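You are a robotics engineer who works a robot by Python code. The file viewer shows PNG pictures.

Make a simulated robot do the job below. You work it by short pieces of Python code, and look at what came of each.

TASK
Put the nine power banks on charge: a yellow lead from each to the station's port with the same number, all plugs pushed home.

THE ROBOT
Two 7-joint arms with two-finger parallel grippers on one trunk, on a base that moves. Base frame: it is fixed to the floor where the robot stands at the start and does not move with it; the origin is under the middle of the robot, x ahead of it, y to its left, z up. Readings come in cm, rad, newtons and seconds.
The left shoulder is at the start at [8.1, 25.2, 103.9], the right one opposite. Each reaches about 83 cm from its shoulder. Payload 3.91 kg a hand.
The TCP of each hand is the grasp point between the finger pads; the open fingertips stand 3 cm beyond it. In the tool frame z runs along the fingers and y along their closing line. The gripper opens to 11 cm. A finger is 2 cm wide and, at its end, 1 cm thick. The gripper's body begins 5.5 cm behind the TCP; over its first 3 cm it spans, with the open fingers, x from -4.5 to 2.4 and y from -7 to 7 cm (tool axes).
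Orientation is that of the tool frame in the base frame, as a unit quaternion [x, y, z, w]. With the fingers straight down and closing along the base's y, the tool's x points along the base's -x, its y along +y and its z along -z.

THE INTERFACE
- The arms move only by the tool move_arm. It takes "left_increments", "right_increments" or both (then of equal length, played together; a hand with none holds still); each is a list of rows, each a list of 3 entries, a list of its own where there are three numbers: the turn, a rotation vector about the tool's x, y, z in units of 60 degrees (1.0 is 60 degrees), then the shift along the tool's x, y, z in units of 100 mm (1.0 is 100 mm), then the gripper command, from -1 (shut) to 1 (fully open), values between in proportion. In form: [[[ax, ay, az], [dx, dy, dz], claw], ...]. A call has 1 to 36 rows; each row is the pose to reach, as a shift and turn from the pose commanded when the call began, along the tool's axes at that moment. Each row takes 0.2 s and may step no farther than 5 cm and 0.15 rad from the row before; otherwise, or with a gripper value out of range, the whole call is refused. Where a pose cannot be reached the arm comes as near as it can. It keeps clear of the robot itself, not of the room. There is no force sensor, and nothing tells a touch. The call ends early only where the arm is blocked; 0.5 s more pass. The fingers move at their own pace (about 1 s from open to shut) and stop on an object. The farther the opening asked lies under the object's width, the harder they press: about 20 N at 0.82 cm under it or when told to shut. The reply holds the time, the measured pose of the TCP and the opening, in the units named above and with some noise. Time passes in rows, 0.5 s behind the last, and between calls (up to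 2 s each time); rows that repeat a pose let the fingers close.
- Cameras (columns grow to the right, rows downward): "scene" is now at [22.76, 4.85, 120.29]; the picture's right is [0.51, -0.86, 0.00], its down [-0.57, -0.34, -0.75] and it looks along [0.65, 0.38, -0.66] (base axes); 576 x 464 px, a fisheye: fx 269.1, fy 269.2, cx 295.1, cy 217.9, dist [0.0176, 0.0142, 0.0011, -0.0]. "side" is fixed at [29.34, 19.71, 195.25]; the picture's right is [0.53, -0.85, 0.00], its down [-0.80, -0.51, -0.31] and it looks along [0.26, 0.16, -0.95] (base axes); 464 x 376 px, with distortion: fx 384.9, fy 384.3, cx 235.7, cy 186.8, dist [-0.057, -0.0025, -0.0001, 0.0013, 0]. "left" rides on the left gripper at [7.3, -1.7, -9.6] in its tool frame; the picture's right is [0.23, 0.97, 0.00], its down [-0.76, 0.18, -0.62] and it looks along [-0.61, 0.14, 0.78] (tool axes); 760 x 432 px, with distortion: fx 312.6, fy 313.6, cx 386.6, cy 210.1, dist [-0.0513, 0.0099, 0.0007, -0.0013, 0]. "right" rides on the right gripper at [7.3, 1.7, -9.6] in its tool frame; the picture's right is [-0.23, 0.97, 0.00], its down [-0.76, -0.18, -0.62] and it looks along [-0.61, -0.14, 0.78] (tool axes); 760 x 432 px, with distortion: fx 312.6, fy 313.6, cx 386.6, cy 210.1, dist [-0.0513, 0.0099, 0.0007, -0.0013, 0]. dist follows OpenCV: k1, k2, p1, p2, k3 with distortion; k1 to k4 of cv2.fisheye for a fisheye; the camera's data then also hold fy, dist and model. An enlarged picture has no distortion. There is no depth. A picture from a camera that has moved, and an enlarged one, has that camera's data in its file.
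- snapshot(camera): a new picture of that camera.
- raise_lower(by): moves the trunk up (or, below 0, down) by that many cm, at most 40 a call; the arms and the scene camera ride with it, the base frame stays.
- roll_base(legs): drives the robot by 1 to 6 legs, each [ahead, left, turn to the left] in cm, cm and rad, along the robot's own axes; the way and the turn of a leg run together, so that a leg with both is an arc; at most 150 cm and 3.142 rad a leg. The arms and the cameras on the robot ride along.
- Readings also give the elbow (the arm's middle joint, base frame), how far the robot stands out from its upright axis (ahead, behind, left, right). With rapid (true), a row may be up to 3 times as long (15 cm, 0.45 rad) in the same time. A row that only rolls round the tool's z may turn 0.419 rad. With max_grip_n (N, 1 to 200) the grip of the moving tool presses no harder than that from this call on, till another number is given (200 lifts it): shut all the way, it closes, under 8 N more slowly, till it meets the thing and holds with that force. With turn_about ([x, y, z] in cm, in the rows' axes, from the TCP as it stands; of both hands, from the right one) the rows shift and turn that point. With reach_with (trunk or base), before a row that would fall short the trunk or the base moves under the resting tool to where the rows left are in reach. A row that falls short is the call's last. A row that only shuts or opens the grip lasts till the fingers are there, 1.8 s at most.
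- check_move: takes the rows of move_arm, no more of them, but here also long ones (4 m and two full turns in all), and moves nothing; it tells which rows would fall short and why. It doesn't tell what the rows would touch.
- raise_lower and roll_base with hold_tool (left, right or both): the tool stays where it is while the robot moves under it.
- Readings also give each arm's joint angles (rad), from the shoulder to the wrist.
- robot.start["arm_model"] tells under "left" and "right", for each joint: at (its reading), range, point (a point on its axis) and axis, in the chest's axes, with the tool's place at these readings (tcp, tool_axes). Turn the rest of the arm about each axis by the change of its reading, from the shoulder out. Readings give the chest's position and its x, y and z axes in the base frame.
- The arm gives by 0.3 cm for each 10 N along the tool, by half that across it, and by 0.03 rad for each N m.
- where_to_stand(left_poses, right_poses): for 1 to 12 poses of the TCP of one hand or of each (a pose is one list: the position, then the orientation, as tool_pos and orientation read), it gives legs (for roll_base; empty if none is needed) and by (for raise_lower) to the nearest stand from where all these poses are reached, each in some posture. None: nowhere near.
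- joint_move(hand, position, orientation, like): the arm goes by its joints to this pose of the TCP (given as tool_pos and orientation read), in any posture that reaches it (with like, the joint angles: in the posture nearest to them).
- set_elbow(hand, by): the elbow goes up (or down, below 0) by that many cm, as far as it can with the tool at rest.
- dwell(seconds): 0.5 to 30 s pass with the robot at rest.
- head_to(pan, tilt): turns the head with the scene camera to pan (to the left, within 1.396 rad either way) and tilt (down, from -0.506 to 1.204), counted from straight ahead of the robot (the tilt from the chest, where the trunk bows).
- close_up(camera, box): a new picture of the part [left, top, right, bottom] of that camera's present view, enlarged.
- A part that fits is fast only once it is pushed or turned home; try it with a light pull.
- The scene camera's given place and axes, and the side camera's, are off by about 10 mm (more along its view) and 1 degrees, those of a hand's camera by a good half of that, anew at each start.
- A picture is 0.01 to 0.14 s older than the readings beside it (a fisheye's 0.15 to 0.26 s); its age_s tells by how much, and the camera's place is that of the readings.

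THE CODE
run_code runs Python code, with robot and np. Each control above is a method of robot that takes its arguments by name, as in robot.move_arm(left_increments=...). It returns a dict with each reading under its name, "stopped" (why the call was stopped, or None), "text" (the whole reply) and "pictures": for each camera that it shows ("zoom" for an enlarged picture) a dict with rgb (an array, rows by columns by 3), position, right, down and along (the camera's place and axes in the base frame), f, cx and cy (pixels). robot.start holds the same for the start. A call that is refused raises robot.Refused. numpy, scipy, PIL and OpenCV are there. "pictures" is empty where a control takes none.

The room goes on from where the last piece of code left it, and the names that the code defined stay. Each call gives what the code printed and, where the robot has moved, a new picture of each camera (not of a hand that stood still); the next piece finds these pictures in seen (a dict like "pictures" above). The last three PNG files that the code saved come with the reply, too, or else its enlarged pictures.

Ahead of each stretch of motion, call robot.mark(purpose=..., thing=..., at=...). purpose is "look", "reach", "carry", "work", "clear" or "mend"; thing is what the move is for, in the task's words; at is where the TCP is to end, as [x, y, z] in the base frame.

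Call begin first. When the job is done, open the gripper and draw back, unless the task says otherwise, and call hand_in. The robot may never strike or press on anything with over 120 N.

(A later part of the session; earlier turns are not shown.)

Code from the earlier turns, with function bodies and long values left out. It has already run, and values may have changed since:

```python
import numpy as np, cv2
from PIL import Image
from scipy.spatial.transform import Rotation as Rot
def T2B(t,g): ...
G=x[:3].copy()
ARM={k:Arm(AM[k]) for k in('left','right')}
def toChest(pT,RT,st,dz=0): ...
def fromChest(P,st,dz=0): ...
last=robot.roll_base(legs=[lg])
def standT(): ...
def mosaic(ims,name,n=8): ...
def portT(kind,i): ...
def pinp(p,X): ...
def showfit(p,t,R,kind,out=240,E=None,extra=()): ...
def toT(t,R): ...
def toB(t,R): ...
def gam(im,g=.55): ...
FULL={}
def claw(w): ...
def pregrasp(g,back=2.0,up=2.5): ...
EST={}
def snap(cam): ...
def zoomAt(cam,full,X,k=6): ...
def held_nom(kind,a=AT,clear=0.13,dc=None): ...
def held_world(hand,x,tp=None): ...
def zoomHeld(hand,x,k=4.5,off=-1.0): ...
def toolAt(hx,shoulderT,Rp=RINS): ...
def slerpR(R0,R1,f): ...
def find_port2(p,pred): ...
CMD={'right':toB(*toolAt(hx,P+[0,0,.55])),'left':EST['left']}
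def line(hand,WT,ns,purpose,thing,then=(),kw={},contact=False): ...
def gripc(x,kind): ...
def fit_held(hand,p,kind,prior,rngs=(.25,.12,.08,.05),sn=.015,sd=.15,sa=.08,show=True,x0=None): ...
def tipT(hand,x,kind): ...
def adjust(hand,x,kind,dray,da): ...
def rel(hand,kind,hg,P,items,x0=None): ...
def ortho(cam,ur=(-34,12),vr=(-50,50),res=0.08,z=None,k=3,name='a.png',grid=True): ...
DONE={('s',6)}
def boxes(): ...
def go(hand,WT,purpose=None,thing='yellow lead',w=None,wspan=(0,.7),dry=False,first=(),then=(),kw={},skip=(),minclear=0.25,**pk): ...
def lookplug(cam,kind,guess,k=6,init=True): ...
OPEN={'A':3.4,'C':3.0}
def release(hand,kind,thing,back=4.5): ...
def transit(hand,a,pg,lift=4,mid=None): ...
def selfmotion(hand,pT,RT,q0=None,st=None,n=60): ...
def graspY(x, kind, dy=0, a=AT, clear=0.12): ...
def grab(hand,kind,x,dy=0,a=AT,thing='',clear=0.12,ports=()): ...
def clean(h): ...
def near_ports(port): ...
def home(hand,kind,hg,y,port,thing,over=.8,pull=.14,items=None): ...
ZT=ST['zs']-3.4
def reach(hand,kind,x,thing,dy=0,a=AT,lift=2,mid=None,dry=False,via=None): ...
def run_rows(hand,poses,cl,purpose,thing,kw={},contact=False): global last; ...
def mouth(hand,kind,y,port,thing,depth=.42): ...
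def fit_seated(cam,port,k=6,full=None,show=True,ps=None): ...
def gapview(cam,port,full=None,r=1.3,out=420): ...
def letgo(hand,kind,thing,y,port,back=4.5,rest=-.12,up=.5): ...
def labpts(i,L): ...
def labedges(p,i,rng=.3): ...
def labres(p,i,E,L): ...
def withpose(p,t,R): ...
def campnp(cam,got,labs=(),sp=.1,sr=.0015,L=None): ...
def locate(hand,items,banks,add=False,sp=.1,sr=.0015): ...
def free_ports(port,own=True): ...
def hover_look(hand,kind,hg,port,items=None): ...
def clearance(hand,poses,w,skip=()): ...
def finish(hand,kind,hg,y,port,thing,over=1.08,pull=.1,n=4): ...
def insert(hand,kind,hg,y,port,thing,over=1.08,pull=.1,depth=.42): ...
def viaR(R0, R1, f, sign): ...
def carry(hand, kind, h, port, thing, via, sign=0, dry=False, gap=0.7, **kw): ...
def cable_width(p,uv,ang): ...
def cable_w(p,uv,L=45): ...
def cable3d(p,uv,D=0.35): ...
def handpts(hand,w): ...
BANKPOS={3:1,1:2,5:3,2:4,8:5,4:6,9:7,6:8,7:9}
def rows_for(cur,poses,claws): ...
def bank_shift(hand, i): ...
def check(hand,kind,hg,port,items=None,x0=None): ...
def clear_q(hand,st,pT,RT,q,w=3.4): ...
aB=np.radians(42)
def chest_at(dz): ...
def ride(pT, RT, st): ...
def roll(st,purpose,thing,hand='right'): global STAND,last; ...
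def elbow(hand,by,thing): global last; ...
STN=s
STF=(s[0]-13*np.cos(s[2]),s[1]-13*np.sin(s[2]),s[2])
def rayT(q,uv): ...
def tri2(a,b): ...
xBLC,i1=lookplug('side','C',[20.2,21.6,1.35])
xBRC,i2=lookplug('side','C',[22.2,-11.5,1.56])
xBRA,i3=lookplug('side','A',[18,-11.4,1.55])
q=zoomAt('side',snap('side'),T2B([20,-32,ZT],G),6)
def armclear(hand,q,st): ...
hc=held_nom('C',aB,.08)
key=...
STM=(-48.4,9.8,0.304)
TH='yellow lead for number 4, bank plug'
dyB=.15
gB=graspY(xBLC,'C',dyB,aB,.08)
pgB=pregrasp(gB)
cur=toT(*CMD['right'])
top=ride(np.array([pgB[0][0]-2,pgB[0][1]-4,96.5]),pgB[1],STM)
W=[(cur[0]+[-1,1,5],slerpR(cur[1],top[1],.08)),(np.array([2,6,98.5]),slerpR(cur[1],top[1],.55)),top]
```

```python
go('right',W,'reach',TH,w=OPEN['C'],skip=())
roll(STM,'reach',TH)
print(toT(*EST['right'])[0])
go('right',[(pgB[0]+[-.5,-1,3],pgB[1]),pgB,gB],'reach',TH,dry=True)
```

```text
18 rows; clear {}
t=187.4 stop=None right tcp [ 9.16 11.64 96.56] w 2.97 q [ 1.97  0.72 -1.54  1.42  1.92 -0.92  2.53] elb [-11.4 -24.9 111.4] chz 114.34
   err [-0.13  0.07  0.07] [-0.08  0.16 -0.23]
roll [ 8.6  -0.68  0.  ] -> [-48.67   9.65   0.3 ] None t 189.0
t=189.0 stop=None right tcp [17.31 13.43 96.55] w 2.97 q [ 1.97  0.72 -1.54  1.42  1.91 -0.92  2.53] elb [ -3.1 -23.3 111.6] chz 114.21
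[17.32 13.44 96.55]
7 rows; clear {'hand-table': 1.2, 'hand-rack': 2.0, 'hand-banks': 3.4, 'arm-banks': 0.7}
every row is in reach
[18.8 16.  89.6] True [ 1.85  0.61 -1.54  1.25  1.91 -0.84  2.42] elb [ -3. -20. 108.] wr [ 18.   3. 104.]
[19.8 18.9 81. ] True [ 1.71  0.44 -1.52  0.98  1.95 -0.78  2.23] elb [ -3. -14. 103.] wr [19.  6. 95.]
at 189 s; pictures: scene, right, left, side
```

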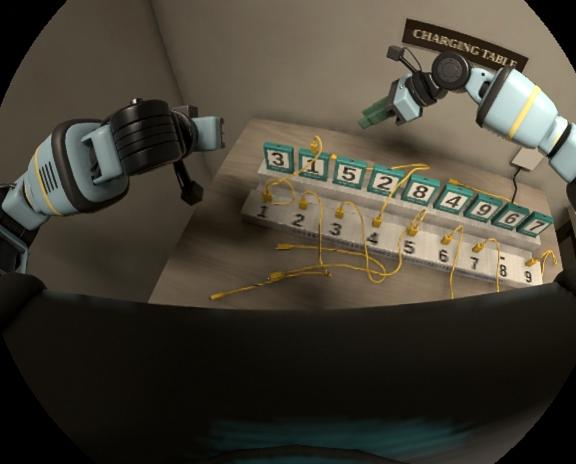

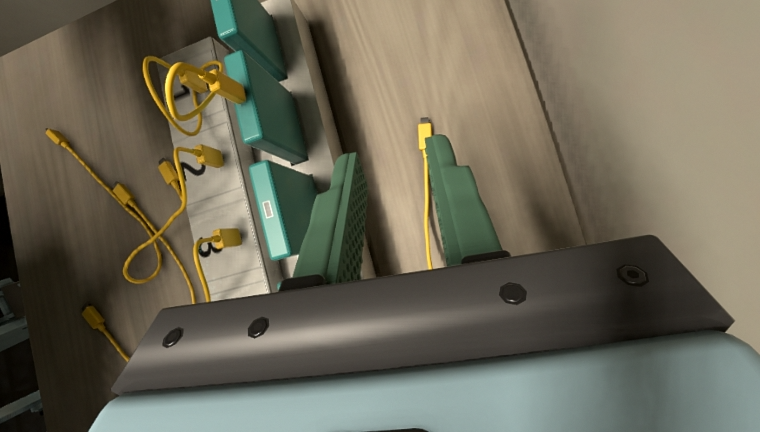

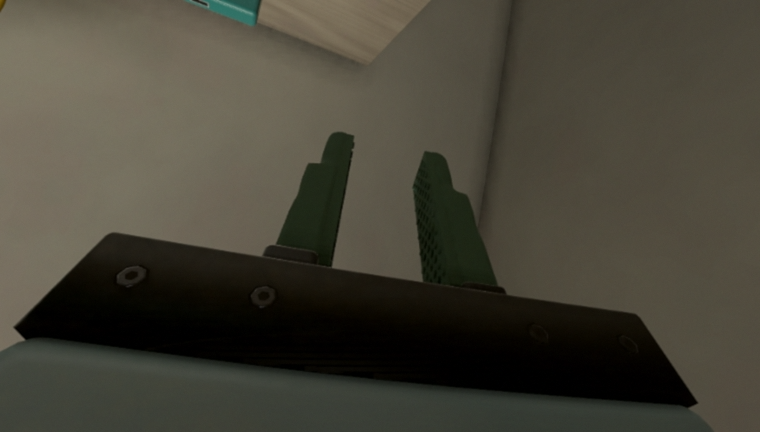

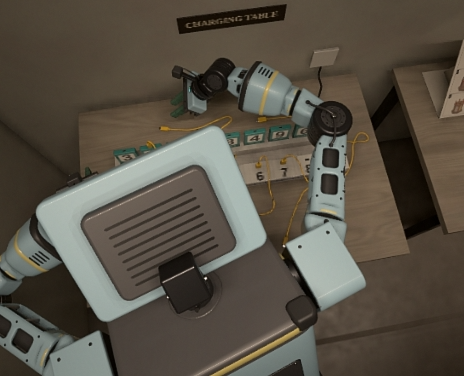

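```python
elbow('right',6,TH)
go('right',[(pgB[0]+[-.5,-1,3],pgB[1]),pgB,gB],'reach',TH,dry=True)
go('right',[(pgB[0]+[-.5,-1,3],pgB[1]),pgB],'reach',TH)
x,im=lookplug('right','C',xBLC,k=4.5,init=False);print(x);mosaic([im],'a.png')
go('right',[graspY(x,'C',dyB,aB,.08)],'reach',TH,dry=True)
```

```text
t=190.3 stop=None right tcp [17.37 13.48 96.38] w 2.97 q [ 2.22  0.69 -1.94  1.42  2.24 -0.73  2.39] elb [ -3.4 -22.  117.1] chz 114.37
7 rows; clear {'hand-table': 1.2, 'hand-rack': 2.0, 'hand-banks': 3.4, 'arm-banks': 1.8}
every row is in reach
[18.8 16.  89.6] True [ 2.06  0.58 -1.92  1.26  2.26 -0.67  2.28] elb [ -2. -19. 113.] wr [ 18.   3. 104.]
[19.8 18.9 81. ] True [ 1.85  0.42 -1.85  0.99  2.3  -0.65  2.11] elb [ -2. -14. 107.] wr [19.  6. 95.]
6 rows; clear {'hand-banks': 3.4}
t=191.9 stop=None right tcp [19.75 17.72 84.91] w 2.97 q [ 1.93  0.49 -1.87  1.09  2.26 -0.67  2.19] elb [ -1.7 -15.6 109.4] chz 114.37
   err [ 0.08  0.15 -0.06] [-0.09  0.12 -0.19]
C fit [20.181 21.916  1.329  0.   ] n 76 med 0.36
[20.18 21.92  1.33]
3 rows; clear {'hand-table': 1.2, 'hand-rack': 1.9, 'hand-banks': 3.8, 'arm-banks': 1.7}
every row is in reach
[19.7 19.  81. ] True [ 1.85  0.43 -1.84  0.99  2.28 -0.66  2.11] elb [ -2. -14. 107.] wr [18.  6. 95.]
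at 192 s; pictures: scene, right, side, a.png
```

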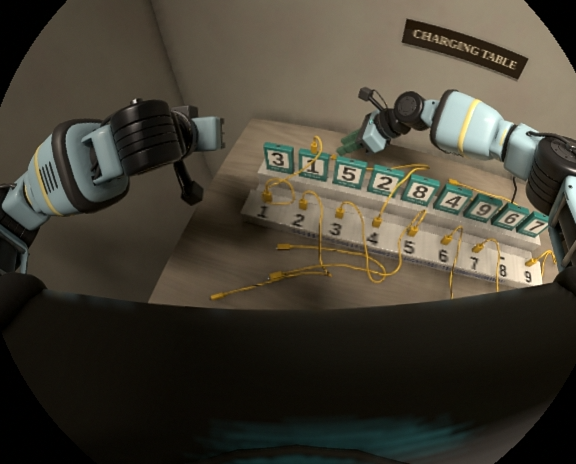

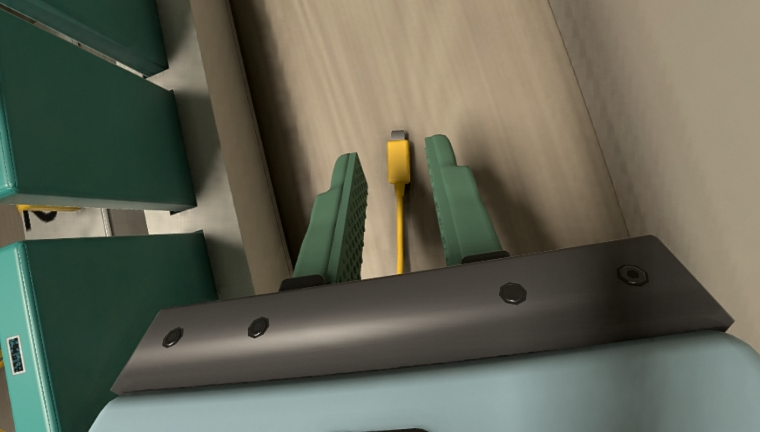

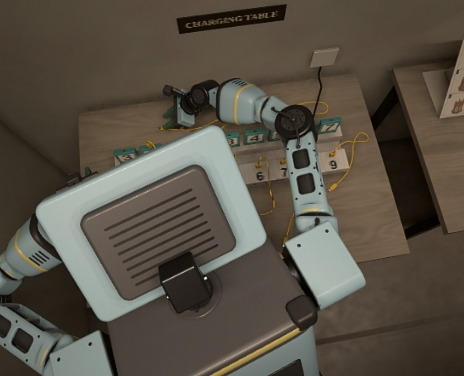

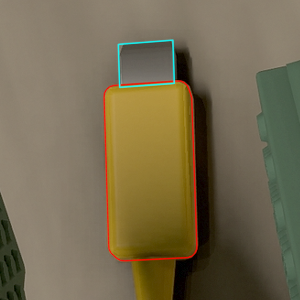

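```python
hg,HP=grab('right','C',x,dyB,aB,thing=TH,clear=.08);print(held_nom('C',aB,.08))
```

```text
6 rows; clear {'hand-rack': 1.9, 'hand-banks': 3.8, 'arm-banks': 1.7}
t=193.7 stop=None right tcp [19.63 18.92 81.05] w 1.21 q [ 1.84  0.42 -1.82  0.98  2.26 -0.67  2.12] elb [ -2.3 -13.5 106.6] chz 114.36
   err [-0.   -0.08  0.06] [-0.18  0.19 -0.07]
C held [ 0.61 -0.04  4.01 42.01  0.91  0.02] sd [0.01 0.   0.03 0.23] slip [0.17 0.01 0.02] n 39 med 0.32
height over table 0.06 tilt -0.2
[0.47 0.   3.91 0.73 0.   0.  ]
at 194 s; pictures: scene, right, side, a.png
```

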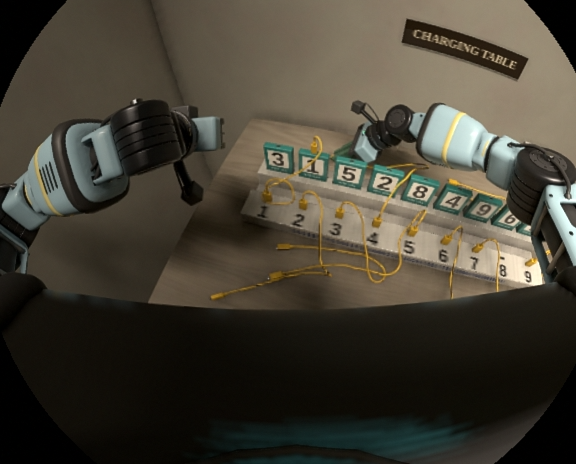

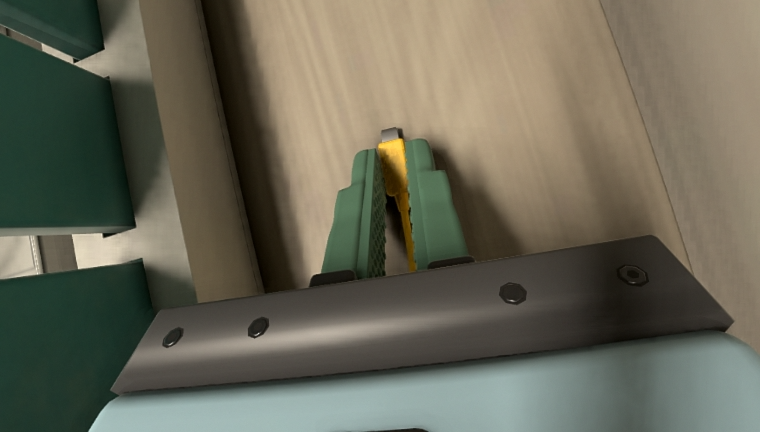

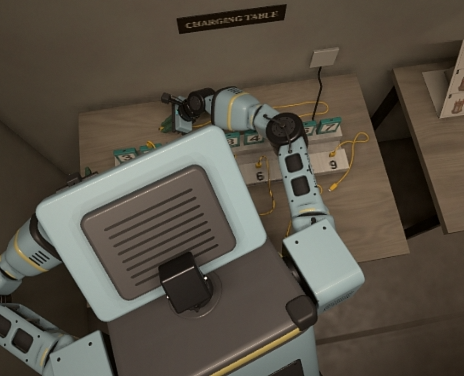

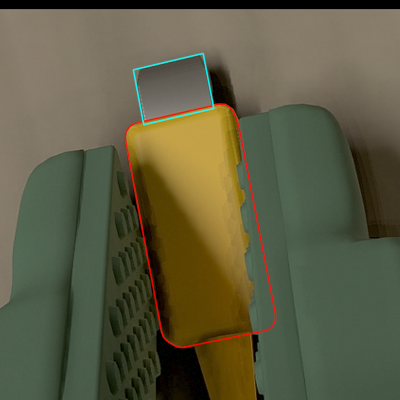

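```python
port=('b',BANKPOS[4]);print(port, toolAt(clean(hg),portT(*port)+[0,0,1.35])[0])
via=[((19.6,17.5,86.5),0.01),((17.5,11,94.5),.16),((12,-1,99),.62)]
carry('right','C',hg,port,TH,via,dry=True)
```

```text
('b', 6) [ 5.95 -7.99 94.58]
21 rows; clear {'hand-rack': 2.6, 'hand-banks': 3.0, 'arm-banks': 2.9}
every row is in reach
[19.6 18.6 82.3] True [ 1.87  0.45 -1.84  1.03  2.25 -0.67  2.15] elb [ -2. -14. 107.] wr [18.  6. 96.]
[17.7 11.8 93.3] True [ 2.21  0.66 -1.98  1.4   2.07 -0.8   2.23] elb [ -3. -21. 117.] wr [ 16.   2. 109.]
[14.7  5.  96.8] True [ 2.45  0.78 -2.12  1.7   1.77 -0.93  2.14] elb [ -5. -26. 122.] wr [ 11.  -1. 114.]
[11.7 -1.2 98.8] True [ 2.65  0.9  -2.26  2.    1.41 -1.05  2.04] elb [ -9. -30. 125.] wr [  4.  -3. 116.]
[ 7.6 -5.8 98.1] True [ 2.76  1.02 -2.43  2.33  0.93 -1.18  1.95] elb [-11. -34. 124.] wr [ -5.  -6. 113.]
[ 6.  -8.  94.6] True [ 2.69  1.08 -2.56  2.45  0.55 -1.24  1.92] elb [-12. -35. 122.] wr [ -8.  -8. 107.]
at 194 s; pictures: scene, side
```

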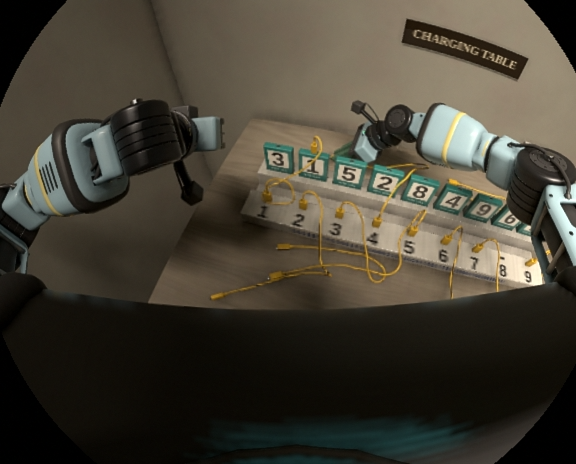

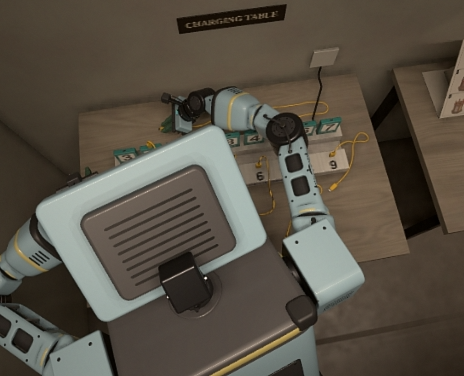

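```python
carry('right','C',hg,port,TH,via)
y,got=hover_look('right','C',hg,port);print(bank_shift('right',port[1]))
```

```text
21 rows; clear {'hand-rack': 2.6, 'hand-banks': 3.0, 'arm-banks': 2.9}
t=198.4 stop=None right tcp [ 5.94 -7.86 94.69] w 1.2 q [ 2.37  1.22 -2.17  2.45  0.56 -1.35  1.73] elb [-12.7 -37.2 115.9] chz 114.2
   err [0.04 0.06 0.24] [-0.21 -0.01  0.33]
loc ['b4', 'b5', 'b6', 'b7', 'b8', 'b9'] [(5, 18), (6, 20), (7, 36), (8, 36)] d [ 0.02  0.03 -0.01] [-0.03 -0.03 -0.06] med 0.29 p90 0.84
C held [ 0.6  -0.02  4.02 42.47  0.55  0.26] sd [0.02 0.   0.02 0.88] slip [ 0. -0. -0.] n 39 med 0.17
shoulder-port [0.07 0.09 1.54] tip [0.08 0.08 0.89] dir [ 0.47 -0.76] twist -0.1
[ 0.04 -0.02 -0.02]
at 198 s; pictures: scene, right, side, a.png
```

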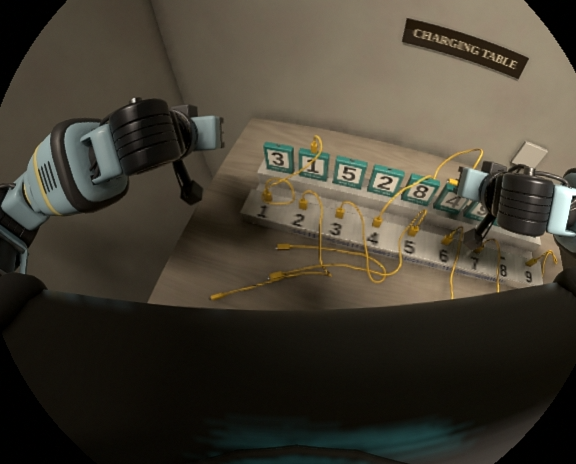

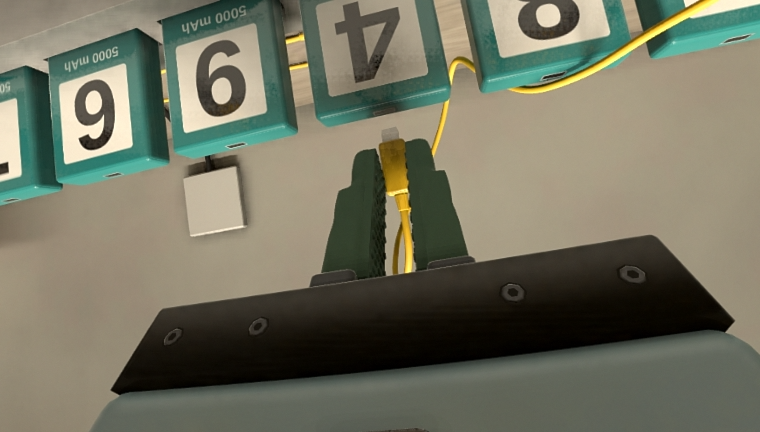

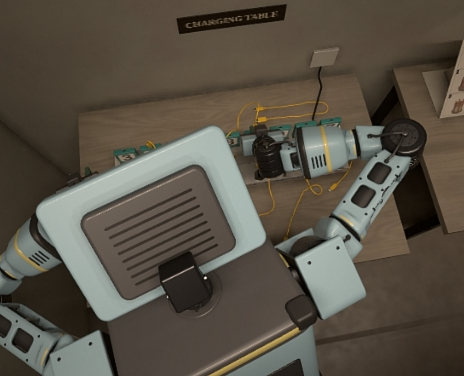

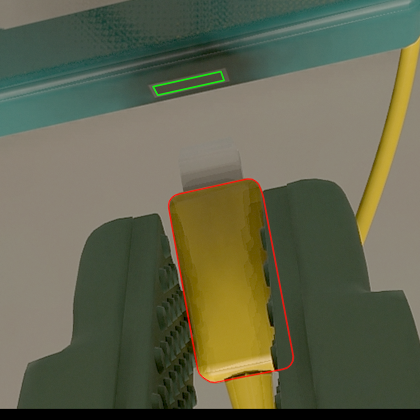

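```python
BIAS=np.array([0.0,0.02,0])
mouth('right','C',y,port,TH,.32);y2,d=check('right','C',hg,port)
```

```text
t=199.3 stop=None right tcp [ 5.84 -7.98 93.72] w 1.2 q [ 2.34  1.22 -2.17  2.44  0.51 -1.34  1.75] elb [-12.8 -37.1 115.6] chz 114.21
   err [-0.08 -0.07  0.19] [ 0.31 -0.61  0.18]
loc ['b4', 'b5', 'b7', 'b8', 'b9'] [(4, 7), (5, 22), (7, 36), (8, 36)] d [0.04 0.03 0.  ] [ 0.01 -0.03  0.03] med 0.27 p90 0.78
bank shift [ 0.04 -0.02 -0.01]
C held [ 0.6  -0.02  4.03 42.7   0.48  0.32] sd [0.02 0.01 0.03 1.34] slip [ 0.01 -0.   -0.  ] n 39 med 0.29
shoulder-port [-0.05  0.02  0.54] tip [-0.04  0.02 -0.11] dir [ 0.85 -0.19]
at 199 s; pictures: scene, right, side, a.png
```

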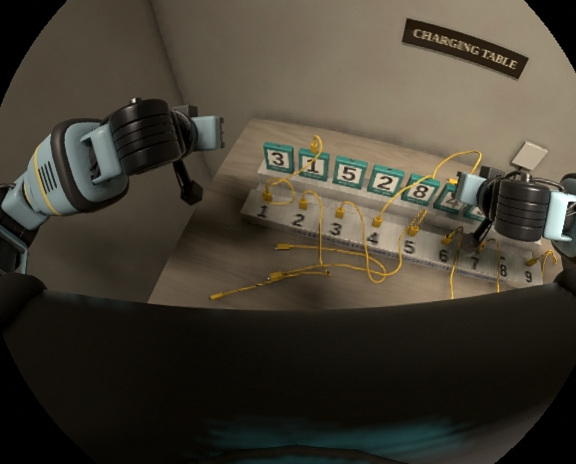

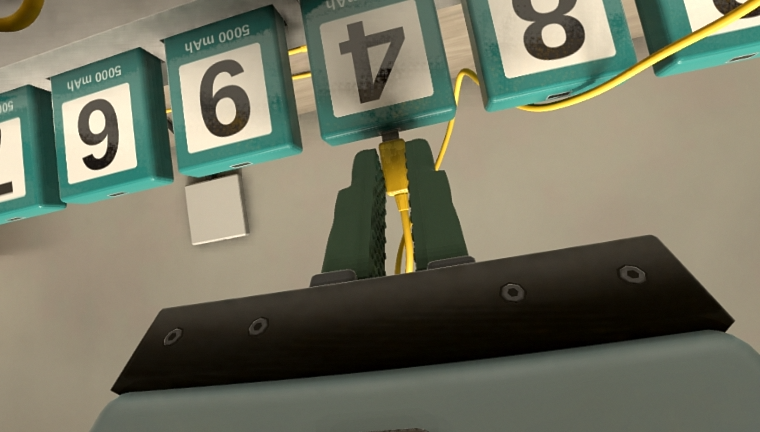

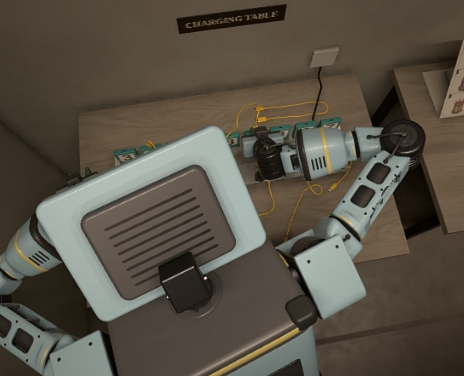

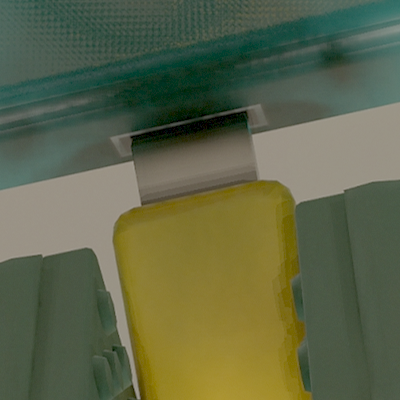

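```python
def pushC(hand,hg,y,port,thing,over=.9,rot=1.1,du=0,n=4):
    P=portT(*port)+BIAS;p,R=toolAt(clean(y),P+[du,0,-over]);R=Rot.from_rotvec([0,np.radians(rot),0]).as_matrix()@R
    line(hand,[(p,R)],[n],'work',thing,contact=True)
    y2,d=check(hand,'C',hg,port,None,y);im=gapview(hand,port,r=.9);a=np.array(Image.open('a.png'));mosaic([a,im],'a.png');return y2,d,im
y4,d4,im4=pushC('right',hg,y,port,TH)
```

```text
t=200.3 stop=None right tcp [ 5.93 -7.96 93.27] w 1.2 q [ 2.31  1.22 -2.17  2.43  0.49 -1.33  1.77] elb [-12.4 -36.7 115.3] chz 114.27
   err [-0.03 -0.04  0.91] [ 0.39 -1.77 -0.08]
loc ['b4', 'b5', 'b7', 'b8', 'b9'] [(4, 6), (5, 24), (7, 36), (8, 36)] d [ 0.01  0.02 -0.05] [ 0.17  0.12 -0.02] med 0.27 p90 0.9
bank shift [ 0.07 -0.01 -0.  ]
C held [ 0.49 -0.04  4.09 46.52  1.04  0.67] sd [0.03 0.01 0.04 1.5 ] slip [-0.03 -0.   -0.01] n 41 med 0.57
shoulder-port [0.07 0.02 0.02] tip [ 0.12  0.02 -0.62] dir [ 4.73 -0.46]
Traceback (most recent call last):
  File "code136", line 5, in <module>
    y4,d4,im4=pushC('right',hg,y,port,TH)
              ~~~~~^^^^^^^^^^^^^^^^^^^^^^
  File "code136", line 4, in pushC
    y2,d=check(hand,'C',hg,port,None,y);im=gapview(hand,port,r=.9);a=np.array(Image.open('a.png'));mosaic([a,im],'a.png');return y2,d,im
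                                                                                                   ~~~~~~^^^^^^^^^^^^^^^^
  File "code15", line 54, in mosaic
    Image.fromarray(np.vstack([np.hstack(ims[i:i+n]) for i in range(0,len(ims),n)])).save(name)
                               ~~~~~~~~~^^^^^^^^^^^^
ValueError: all the input array dimensions except for the concatenation axis must match exactly, but along dimension 0, the array at index 0 has size 400 and the array at index 1 has size 189
at 200 s; pictures: scene, right, side, a.png
```

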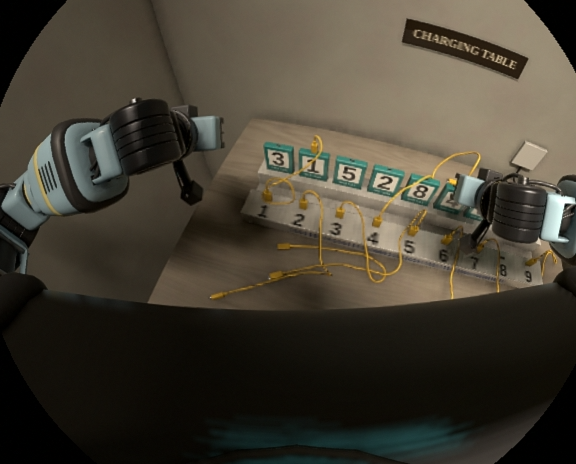

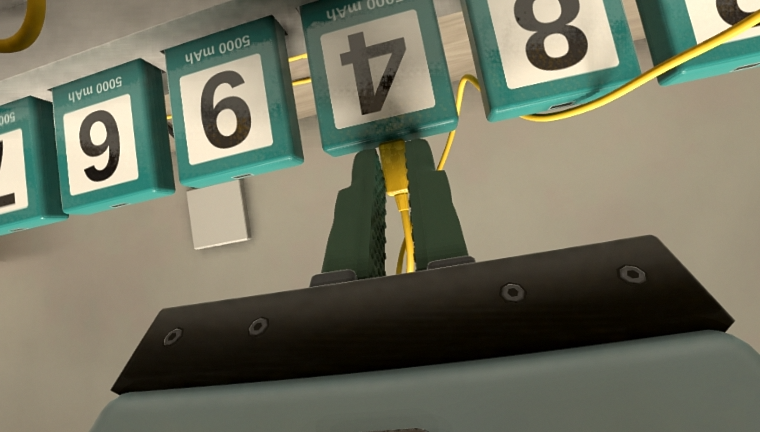

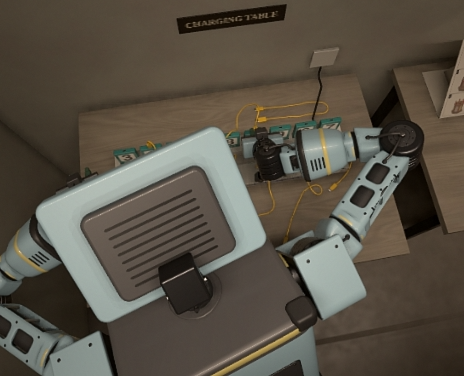

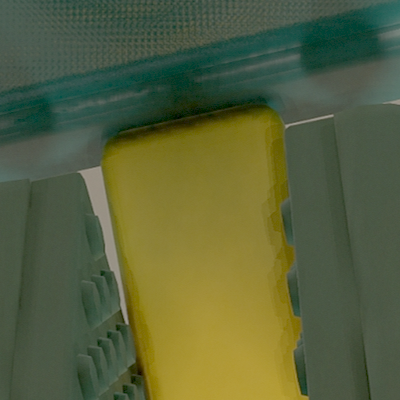

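```python
def pushC(hand,hg,y,port,thing,over=.9,rot=1.1,du=0,n=4):
    P=portT(*port)+BIAS;p,R=toolAt(clean(y),P+[du,0,-over]);R=Rot.from_rotvec([0,np.radians(rot),0]).as_matrix()@R
    line(hand,[(p,R)],[n],'work',thing,contact=True)
    y2,d=check(hand,'C',hg,port,None,y);im=gapview(hand,port,r=.9);a=np.array(Image.open('a.png'));mosaic([a,np.pad(im,((0,400-im.shape[0]),(0,0),(0,0)))],'a.png');return y2,d,im
im4=gapview('right',port,r=.9)
p=zoomHeld('right',hg,off=-.9);y4=fit_held('right',p,'C',hg,sa=.05,x0=y)
mosaic([np.pad(im4,((0,400-189),(0,0),(0,0))),gam(showfit(p,*held_world('right',y4),'C',400),.6),gam(showfit(p,*held_world('right',y2),'C',400),.6)],'a.png')
```

```text
C held [ 0.48 -0.04  4.1  47.    1.06  0.76] sd [0.02 0.01 0.03 1.35] slip [-0.02 -0.   -0.01] n 41 med 0.57
at 200 s; pictures: a.png
```

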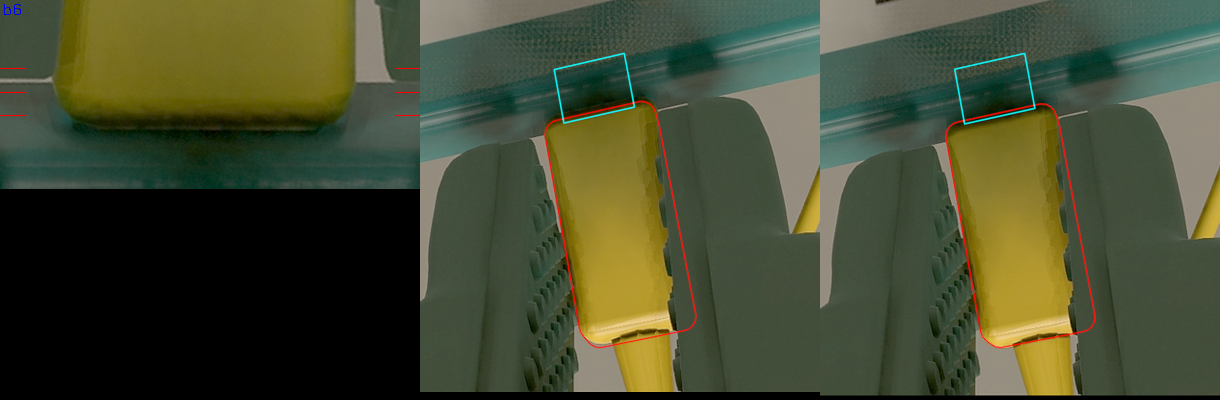

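```python
def pullC(hand,hg,y,port,thing,im,pull=.12):
    line(hand,[toolAt(clean(y),portT(*port)+BIAS+[0,0,pull])],[2],'work',thing,contact=True)
    y3,d=check(hand,'C',hg,port,None,y);mosaic([im,gapview(hand,port,r=.9)],'a.png');return y3,d
y3,d=pullC('right',hg,y,port,TH,im4)
```

```text
t=201.2 stop=None right tcp [ 5.9  -7.96 93.3 ] w 1.2 q [ 2.32  1.22 -2.17  2.44  0.51 -1.34  1.76] elb [-12.4 -36.7 115.3] chz 114.26
   err [-0.02 -0.01 -0.09] [ 0.2  -0.19 -0.03]
loc ['b5', 'b7', 'b8', 'b9'] [(4, 6), (5, 24), (7, 36), (8, 36)] d [ 0.03  0.01 -0.05] [ 0.09 -0.09 -0.04] med 0.22 p90 0.65
bank shift [ 0.08 -0.01 -0.  ]
C held [ 0.49 -0.04  4.09 46.44  1.05  0.61] sd [0.02 0.01 0.03 1.41] slip [-0.02 -0.   -0.01] n 41 med 0.49
shoulder-port [0.07 0.02 0.02] tip [ 0.12  0.01 -0.63] dir [ 4.26 -0.86]
at 201 s; pictures: scene, side, a.png
```

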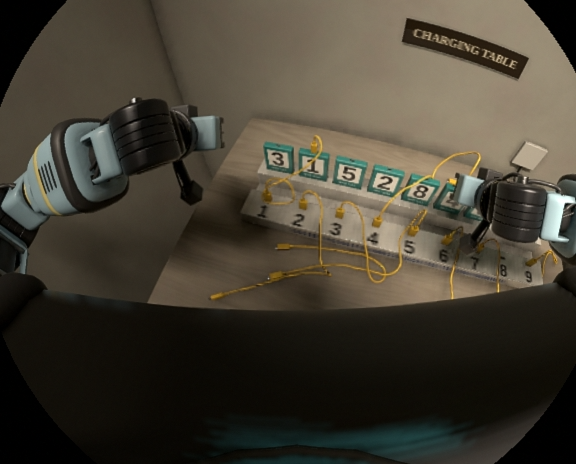

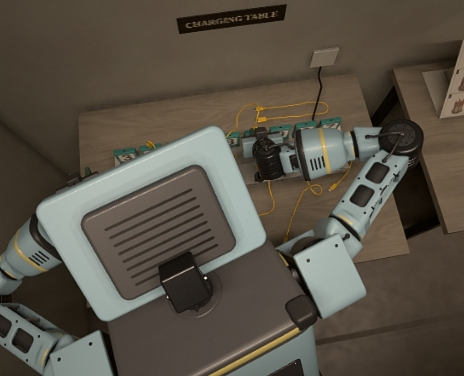

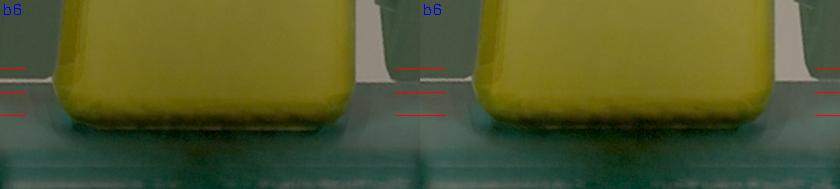

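```python
DONE.add(port)
im=ortho('side',(0,32),(-42,14),0.06,k=4,name='a.png')
q=zoomAt('scene',snap('scene'),T2B([12,-4,88],G),4);Image.fromarray(gam(q['rgb'],.7)).save('b.png')
P=portT(*port)+BIAS;b=toolAt(clean(y),P+[0,0,-.1]);Rp=lambda d:Rot.from_rotvec([0,np.radians(d),0]).as_matrix()
Wx=[(b[0]+[-.9,0,1.6],Rp(2)@b[1]),(b[0]+[-1.6,0,4],Rp(9)@b[1]),(b[0]+[-1.8,-.3,6.5],Rp(18)@b[1])]
print(Wx[-1][1][:,2]);go('right',Wx,'clear',TH,dry=True,skip=('b6',))
```

```text
[ 0.49  0.   -0.87]
5 rows; clear {'hand-banks': 3.0}
every row is in reach
[ 5.3 -8.  94.4] True [ 2.36  1.22 -2.15  2.45  0.6  -1.35  1.72] elb [-13. -37. 116.] wr [ -8.  -8. 108.]
[ 4.2 -8.3 99.7] True [ 2.55  1.24 -2.03  2.36  1.19 -1.39  1.45] elb [-14. -38. 119.] wr [ -5.  -8. 116.]
at 201 s; pictures: scene, side, a.png, b.png
```

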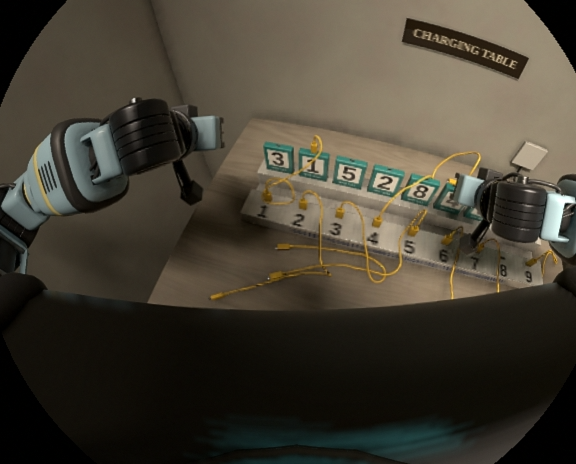

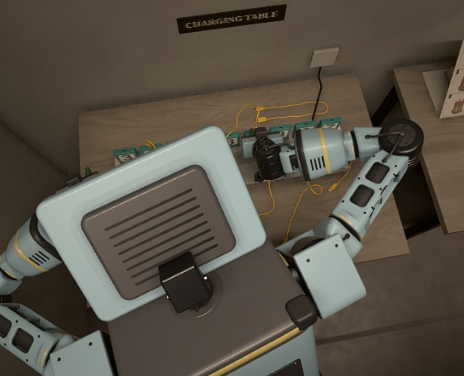

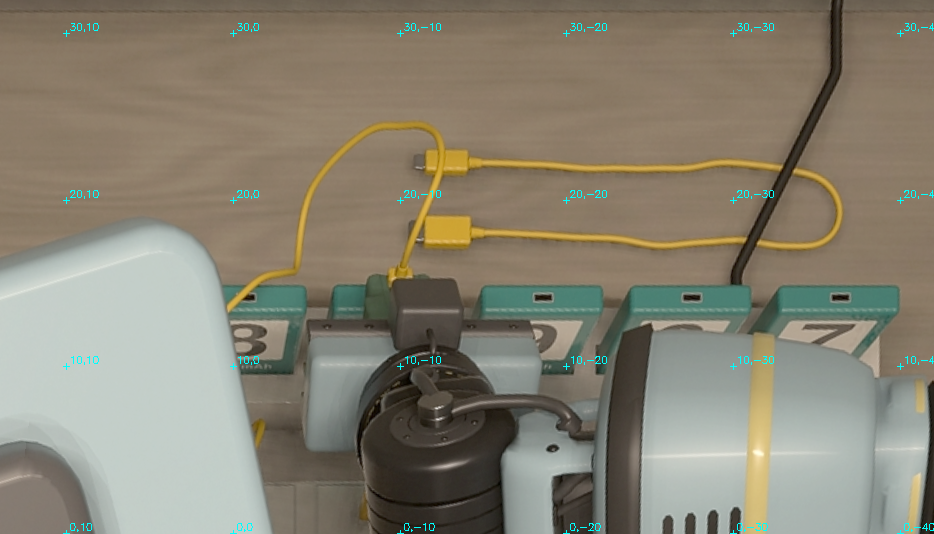

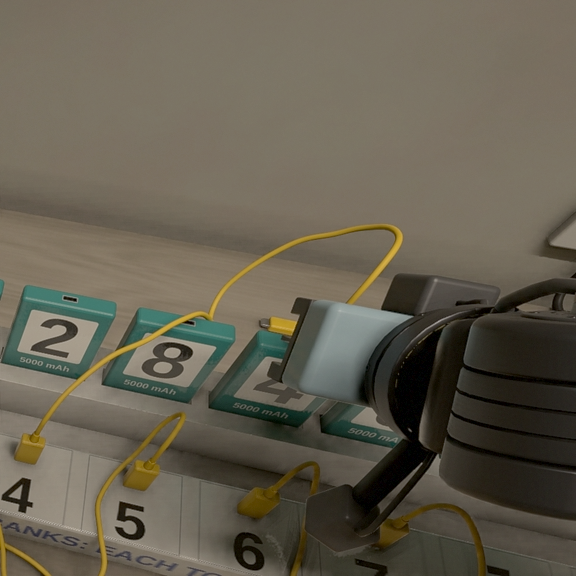

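```python
def ymask(rgb):
    h=cv2.cvtColor(rgb,cv2.COLOR_RGB2HSV);return ((h[...,0]>15)&(h[...,0]<34)&(h[...,1]>140)&(h[...,2]>45))
def carve(views,box,res=.2,tol=None):
    ax=[np.arange(a,b,res) for a,b in box];X=np.stack(np.meshgrid(*ax,indexing='ij'),-1).reshape(-1,3);XB=T2B(X,G);keep=np.ones(len(X),bool)
    for k,q in enumerate(views):
        D=cv2.distanceTransform((~ymask(q['rgb'])).astype(np.uint8),cv2.DIST_L2,3);idx=np.where(keep)[0];uv=pinp(q,XB[idx]);H,W=D.shape
        ok=(uv[:,0]>0)&(uv[:,0]<W-1)&(uv[:,1]>0)&(uv[:,1]<H-1);d=np.full(len(idx),1e3);d[ok]=D[uv[ok,1].astype(int),uv[ok,0].astype(int)]
        keep[idx]=d*np.linalg.norm(XB[idx]-q['position'],axis=1)/q['f']<=(tol[k] if tol else .08)
    return X[keep]
def show3(X,box,s=14,name='a.png'):
    def pan(i,j,ci):
        im=np.full((int((box[j][1]-box[j][0])*s),int((box[i][1]-box[i][0])*s),3),255,np.uint8);sg=-1 if i==1 else 1
        fx=lambda a:((a-box[i][0]) if sg>0 else (box[i][1]-a))*s;fy=lambda a:(box[j][1]-a)*s
        for a in range(int(np.ceil(box[i][0]/2))*2,int(box[i][1])+1,2):cv2.line(im,(int(fx(a)),0),(int(fx(a)),2000),(225,225,225));cv2.putText(im,str(a),(int(fx(a))-6,10),0,.3,(0,0,0))
        for a in range(int(np.ceil(box[j][0]/2))*2,int(box[j][1])+1,2):cv2.line(im,(0,int(fy(a))),(2000,int(fy(a))),(225,225,225));cv2.putText(im,str(a),(0,int(fy(a))+3),0,.3,(0,0,0))
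        col=cv2.applyColorMap(np.clip((X[:,ci]-box[ci][0])/(box[ci][1]-box[ci][0])*255,0,255).astype(np.uint8)[:,None],cv2.COLORMAP_JET)[:,0,::-1]
        for x,c in zip(X,col):cv2.circle(im,(int(fx(x[i])),int(fy(x[j]))),1,tuple(int(t) for t in c),-1)
        return im
    ims=[pan(1,0,2),pan(1,2,2),pan(0,2,2)];H=max(i.shape[0] for i in ims);Image.fromarray(np.hstack([np.pad(i,((0,H-i.shape[0]),(0,8),(0,0))) for i in ims])).save(name)
c=T2B([12,-4,90],G);V=[zoomAt('side',snap('side'),c,5),zoomAt('scene',snap('scene'),c,4)];box=((2,26),(-16,8),(78,102));X=carve(V,box,tol=(.08,.15));show3(X,box)
```

```text
at 201 s; pictures: a.png
```

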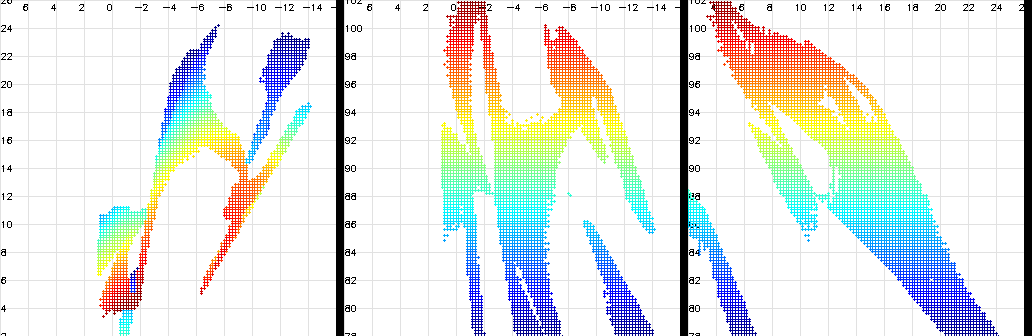

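```python
def letgoW(hand,kind,thing,y,port,offs,rest=-.12):
    P=portT(*port)+BIAS;b=toolAt(clean(y),P+[0,0,rest]);c=claw(OPEN[kind])
    poses=[toB(*b),toB(*b)]+[toB(b[0]+np.array(o[:3]),Rp(o[3])@b[1]) for o in offs];cl=[-1]+[c]*(len(poses)-1)
    ck=robot.check_move(**{hand+'_increments':rows_for(CMD[hand],poses,cl)})['text'];assert 'every row is in reach' in ck,ck
    run_rows(hand,poses,cl,'clear',thing)
letgoW('right','C',TH,y,port,[(-.4,0,.6,0.5),(-.9,0,1.7,2.5),(-1.4,0,3.3,7),(-1.7,0,5,13),(-1.8,-.2,6.3,17)])
locate('right',[('b',i) for i in(4,7,8,9)],[5,7,8]);print(bank_shift('right',6))
q=zoomAt('right',FULL['right'],T2B(portT('b',6)+[0,0,1],G),4);Image.fromarray(gam(q['rgb'],.7)).save('b.png')
mosaic([gapview('right',port,r=.9)],'a.png')
TH='yellow lead for number 8, bank plug'
gB=graspY(xBRC,'C',0,aB,.08);pgB=pregrasp(gB);cur=toT(*CMD['right']);print(pgB[0])
W=[(np.array([8,-14.5,100.5]),slerpR(cur[1],pgB[1],.3)),(np.array([16.5,-17.5,97]),slerpR(cur[1],pgB[1],.8)),(pgB[0]+[-.5,-1.3,4],pgB[1]),pgB]
go('right',W+[gB],'reach',TH,dry=True)
```

```text
t=203.1 stop=None right tcp [ 4.08 -8.24 99.12] w 2.98 q [ 2.51  1.25 -2.    2.38  1.15 -1.4   1.47] elb [-13.6 -37.8 117.8] chz 114.28
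   err [-0.03 -0.07 -0.28] [ 0.2  -0.05  0.09]
loc ['b4', 'b7', 'b8', 'b9'] [(5, 24), (7, 16), (8, 36)] d [ 0.05 -0.   -0.04] [ 0.21 -0.02 -0.02] med 0.28 p90 0.75
[ 0.02 -0.01 -0.02]
[ 22.13 -15.79  84.94]
19 rows; clear {'hand-table': 1.2, 'arm-banks': 2.4}
every row is in reach
[  6.1 -11.3 100. ] True [ 2.53  1.32 -1.97  2.22  1.36 -1.37  1.45] elb [-16. -39. 117.] wr [ -1. -12. 118.]
[ 10.1 -15.2  99.6] True [ 2.49  1.34 -1.95  1.89  1.69 -1.33  1.49] elb [-16. -40. 117.] wr [  7. -19. 118.]
[ 14.7 -16.9  97.7] True [ 2.38  1.26 -1.96  1.52  2.04 -1.27  1.55] elb [-14. -38. 117.] wr [ 14. -25. 115.]
[ 20.7 -17.   90. ] True [ 2.07  1.06 -1.94  1.03  2.49 -1.19  1.51] elb [ -9. -33. 113.] wr [ 21. -29. 105.]
[ 22.2 -14.5  81. ] True [ 1.83  0.89 -1.89  0.78  2.65 -1.14  1.38] elb [ -6. -29. 107.] wr [ 22. -27.  95.]
at 203 s; pictures: scene, right, side, b.png, a.png
```

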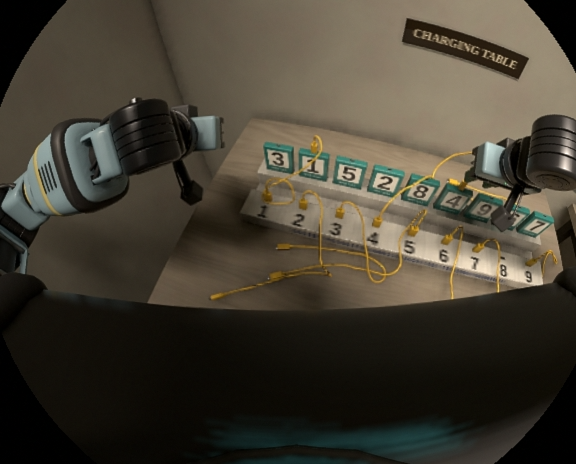

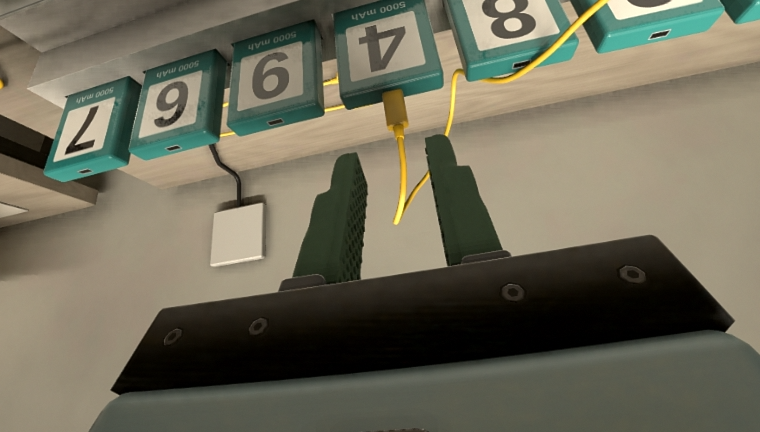

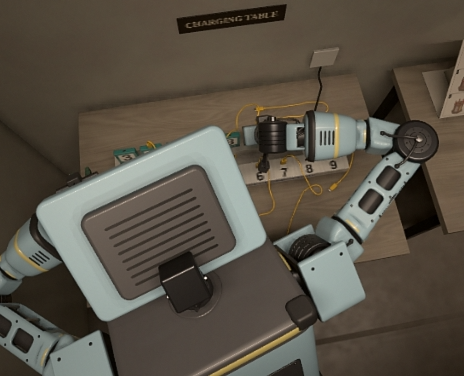

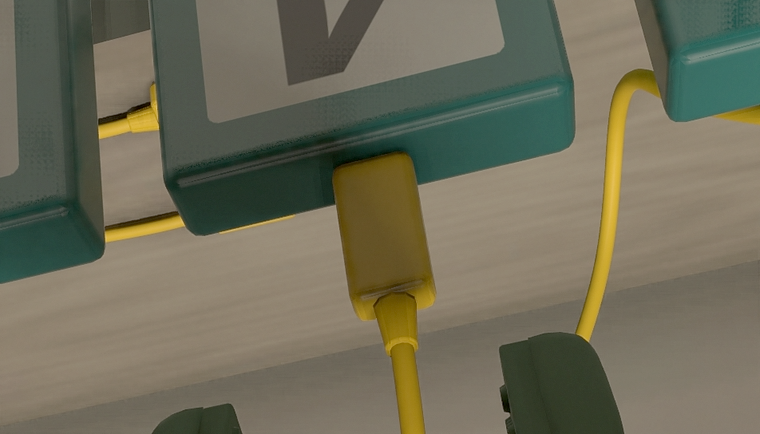

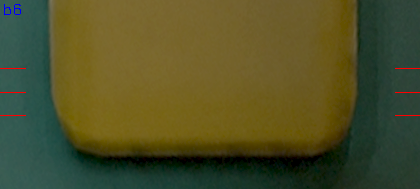

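```python
ha=held_nom('A',aB,.08)
key={'BRC':graspY(xBRC,'C',0,aB,.08),'BRA':graspY(xBRA,'A',0,aB,.08),'s8':toolAt(ha,portT('s',8)),'s8h':toolAt(ha,portT('s',8)+[0,0,2]),'s8hh':toolAt(ha,portT('s',8)+[0,0,5]),'b5h':toolAt(hc,portT('b',5)+[0,0,4])}
def wdist(hand,p,R,st,dz=0):
    A=ARM[hand];q=np.array(last[hand+'_joint angles']);t,Rt,Ps,_=A.fk(q);w=Rt.T@(Ps[5]-t);pc,Rc=toChest(p,R,st,dz);return np.linalg.norm(pc+Rc@w-Ps[1])
for st,dz in [(standT(),0),(standT(),3),(standT(),6),((-52,8.6,.304),0),((-54,8,.304),0),((-48.7,12,.304),0)]:
    print(np.round(st,1),dz,{k:round(wdist('right',p,R,st,dz),1) for k,(p,R) in key.items()})
A=ARM['right'];print([round(np.linalg.norm(np.diff(A.fk(np.array([0,0,0,e,0,0,0.]))[2][[1,5]],axis=0)),1) for e in(.03,.5,2.45,2.51)])
TH='yellow lead for number 8, station plug'
gB=key['BRA'];pgB=pregrasp(gB);print(pgB[0])
W=[(np.array([7,-14.5,100.3]),slerpR(cur[1],pgB[1],.3)),(np.array([14,-17.5,97.5]),slerpR(cur[1],pgB[1],.8)),(pgB[0]+[-.2,-1.3,5],pgB[1]),pgB]
go('right',W+[gB],'reach',TH,dry=True,w=OPEN['A'])
```

```text
[-48.6   9.6   0.3] 0 {'BRC': np.float64(61.4), 'BRA': np.float64(57.5), 's8': np.float64(26.9), 's8h': np.float64(25.7), 's8hh': np.float64(24.2), 'b5h': np.float64(29.5)}
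[-48.6   9.6   0.3] 3 {'BRC': np.float64(62.3), 'BRA': np.float64(58.5), 's8': np.float64(28.8), 's8h': np.float64(27.5), 's8hh': np.float64(25.7), 'b5h': np.float64(30.0)}
[-48.6   9.6   0.3] 6 {'BRC': np.float64(63.4), 'BRA': np.float64(59.7), 's8': np.float64(30.8), 's8h': np.float64(29.4), 's8hh': np.float64(27.5), 'b5h': np.float64(30.8)}
[-52.    8.6   0.3] 0 {'BRC': np.float64(64.2), 'BRA': np.float64(60.2), 's8': np.float64(28.8), 's8h': np.float64(27.7), 's8hh': np.float64(26.3), 'b5h': np.float64(32.8)}
[-54.    8.    0.3] 0 {'BRC': np.float64(65.9), 'BRA': np.float64(62.0), 's8': np.float64(30.1), 's8h': np.float64(29.1), 's8hh': np.float64(27.7), 'b5h': np.float64(34.9)}
[-48.7  12.    0.3] 0 {'BRC': np.float64(62.0), 'BRA': np.float64(58.1), 's8': np.float64(28.0), 's8h': np.float64(26.9), 's8hh': np.float64(25.5), 'b5h': np.float64(28.5)}
[np.float64(64.1), np.float64(63.5), np.float64(27.4), np.float64(25.7)]
[ 17.91 -15.9   84.94]
19 rows; clear {'hand-table': 1.2, 'hand-rack': 0.7, 'hand-banks': 2.4, 'arm-banks': 2.0}
every row is in reach
[  5.6 -11.4  99.9] True [ 2.53  1.33 -1.97  2.24  1.36 -1.38  1.46] elb [-16. -40. 117.] wr [ -2. -12. 117.]
[  8.8 -15.3  99.6] True [ 2.5   1.37 -1.95  1.94  1.69 -1.34  1.52] elb [-17. -40. 117.] wr [  6. -19. 118.]
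[ 12.6 -16.9  98. ] True [ 2.41  1.32 -1.96  1.62  2.02 -1.27  1.61] elb [-15. -39. 116.] wr [ 12. -25. 115.]
[ 17.2 -17.   90.2] True [ 2.13  1.19 -1.98  1.26  2.45 -1.11  1.59] elb [-12. -36. 113.] wr [ 17. -29. 105.]
[ 17.9 -14.6  81. ] True [ 1.89  1.05 -1.97  1.11  2.61 -0.98  1.45] elb [ -9. -33. 109.] wr [ 18. -27.  95.]
at 203 s; pictures: scene, side
```

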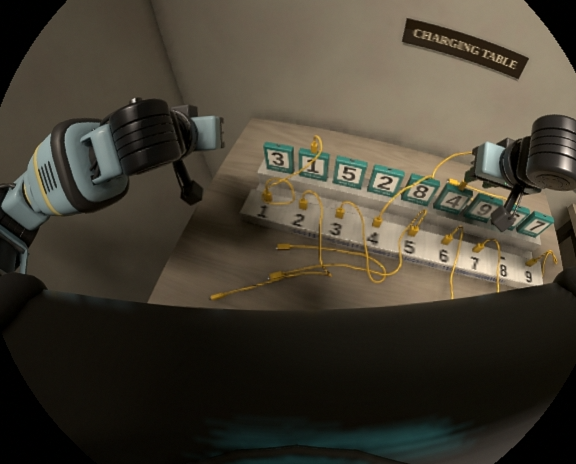

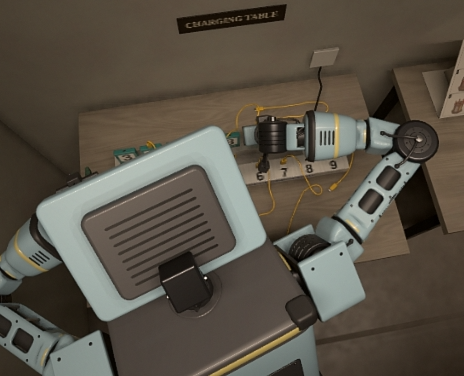

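```python
dyB=.08;gB=graspY(xBRA,'A',dyB,aB,.08);pgB=pregrasp(gB)
W=[(np.array([7,-14.5,100.3]),slerpR(cur[1],pgB[1],.3)),(np.array([14.3,-17.5,97.5]),slerpR(cur[1],pgB[1],.8)),(pgB[0]+[0,-1.3,5],pgB[1]),pgB]
go('right',W,'reach',TH,w=OPEN['A'])
x,im=lookplug('right','A',xBRA,k=4.5,init=False);print(x);mosaic([im],'a.png')
go('right',[graspY(x,'A',dyB,aB,.08)],'reach',TH,dry=True)
```

```text
18 rows; clear {'hand-rack': 3.5, 'hand-banks': 3.0}
t=207.1 stop=None right tcp [ 17.95 -15.87  84.84] w 3.3 q [ 1.93  1.08 -1.91  1.09  2.54 -1.13  1.44] elb [ -9.3 -33.4 110.9] chz 114.35
   err [-0.17 -0.09 -0.16] [-0.06  0.04 -0.04]
A fit [ 17.888 -11.261   1.558  -0.   ] n 79 med 0.54
[ 17.89 -11.26   1.56]
3 rows; clear {'hand-table': 1.2, 'hand-rack': 1.1, 'hand-banks': 2.8, 'arm-banks': 1.9}
every row is in reach
[ 17.9 -14.4  81. ] True [ 1.85  1.02 -1.9   1.04  2.58 -1.07  1.39] elb [ -8. -32. 109.] wr [ 19. -27.  95.]
at 207 s; pictures: scene, right, side, a.png
```

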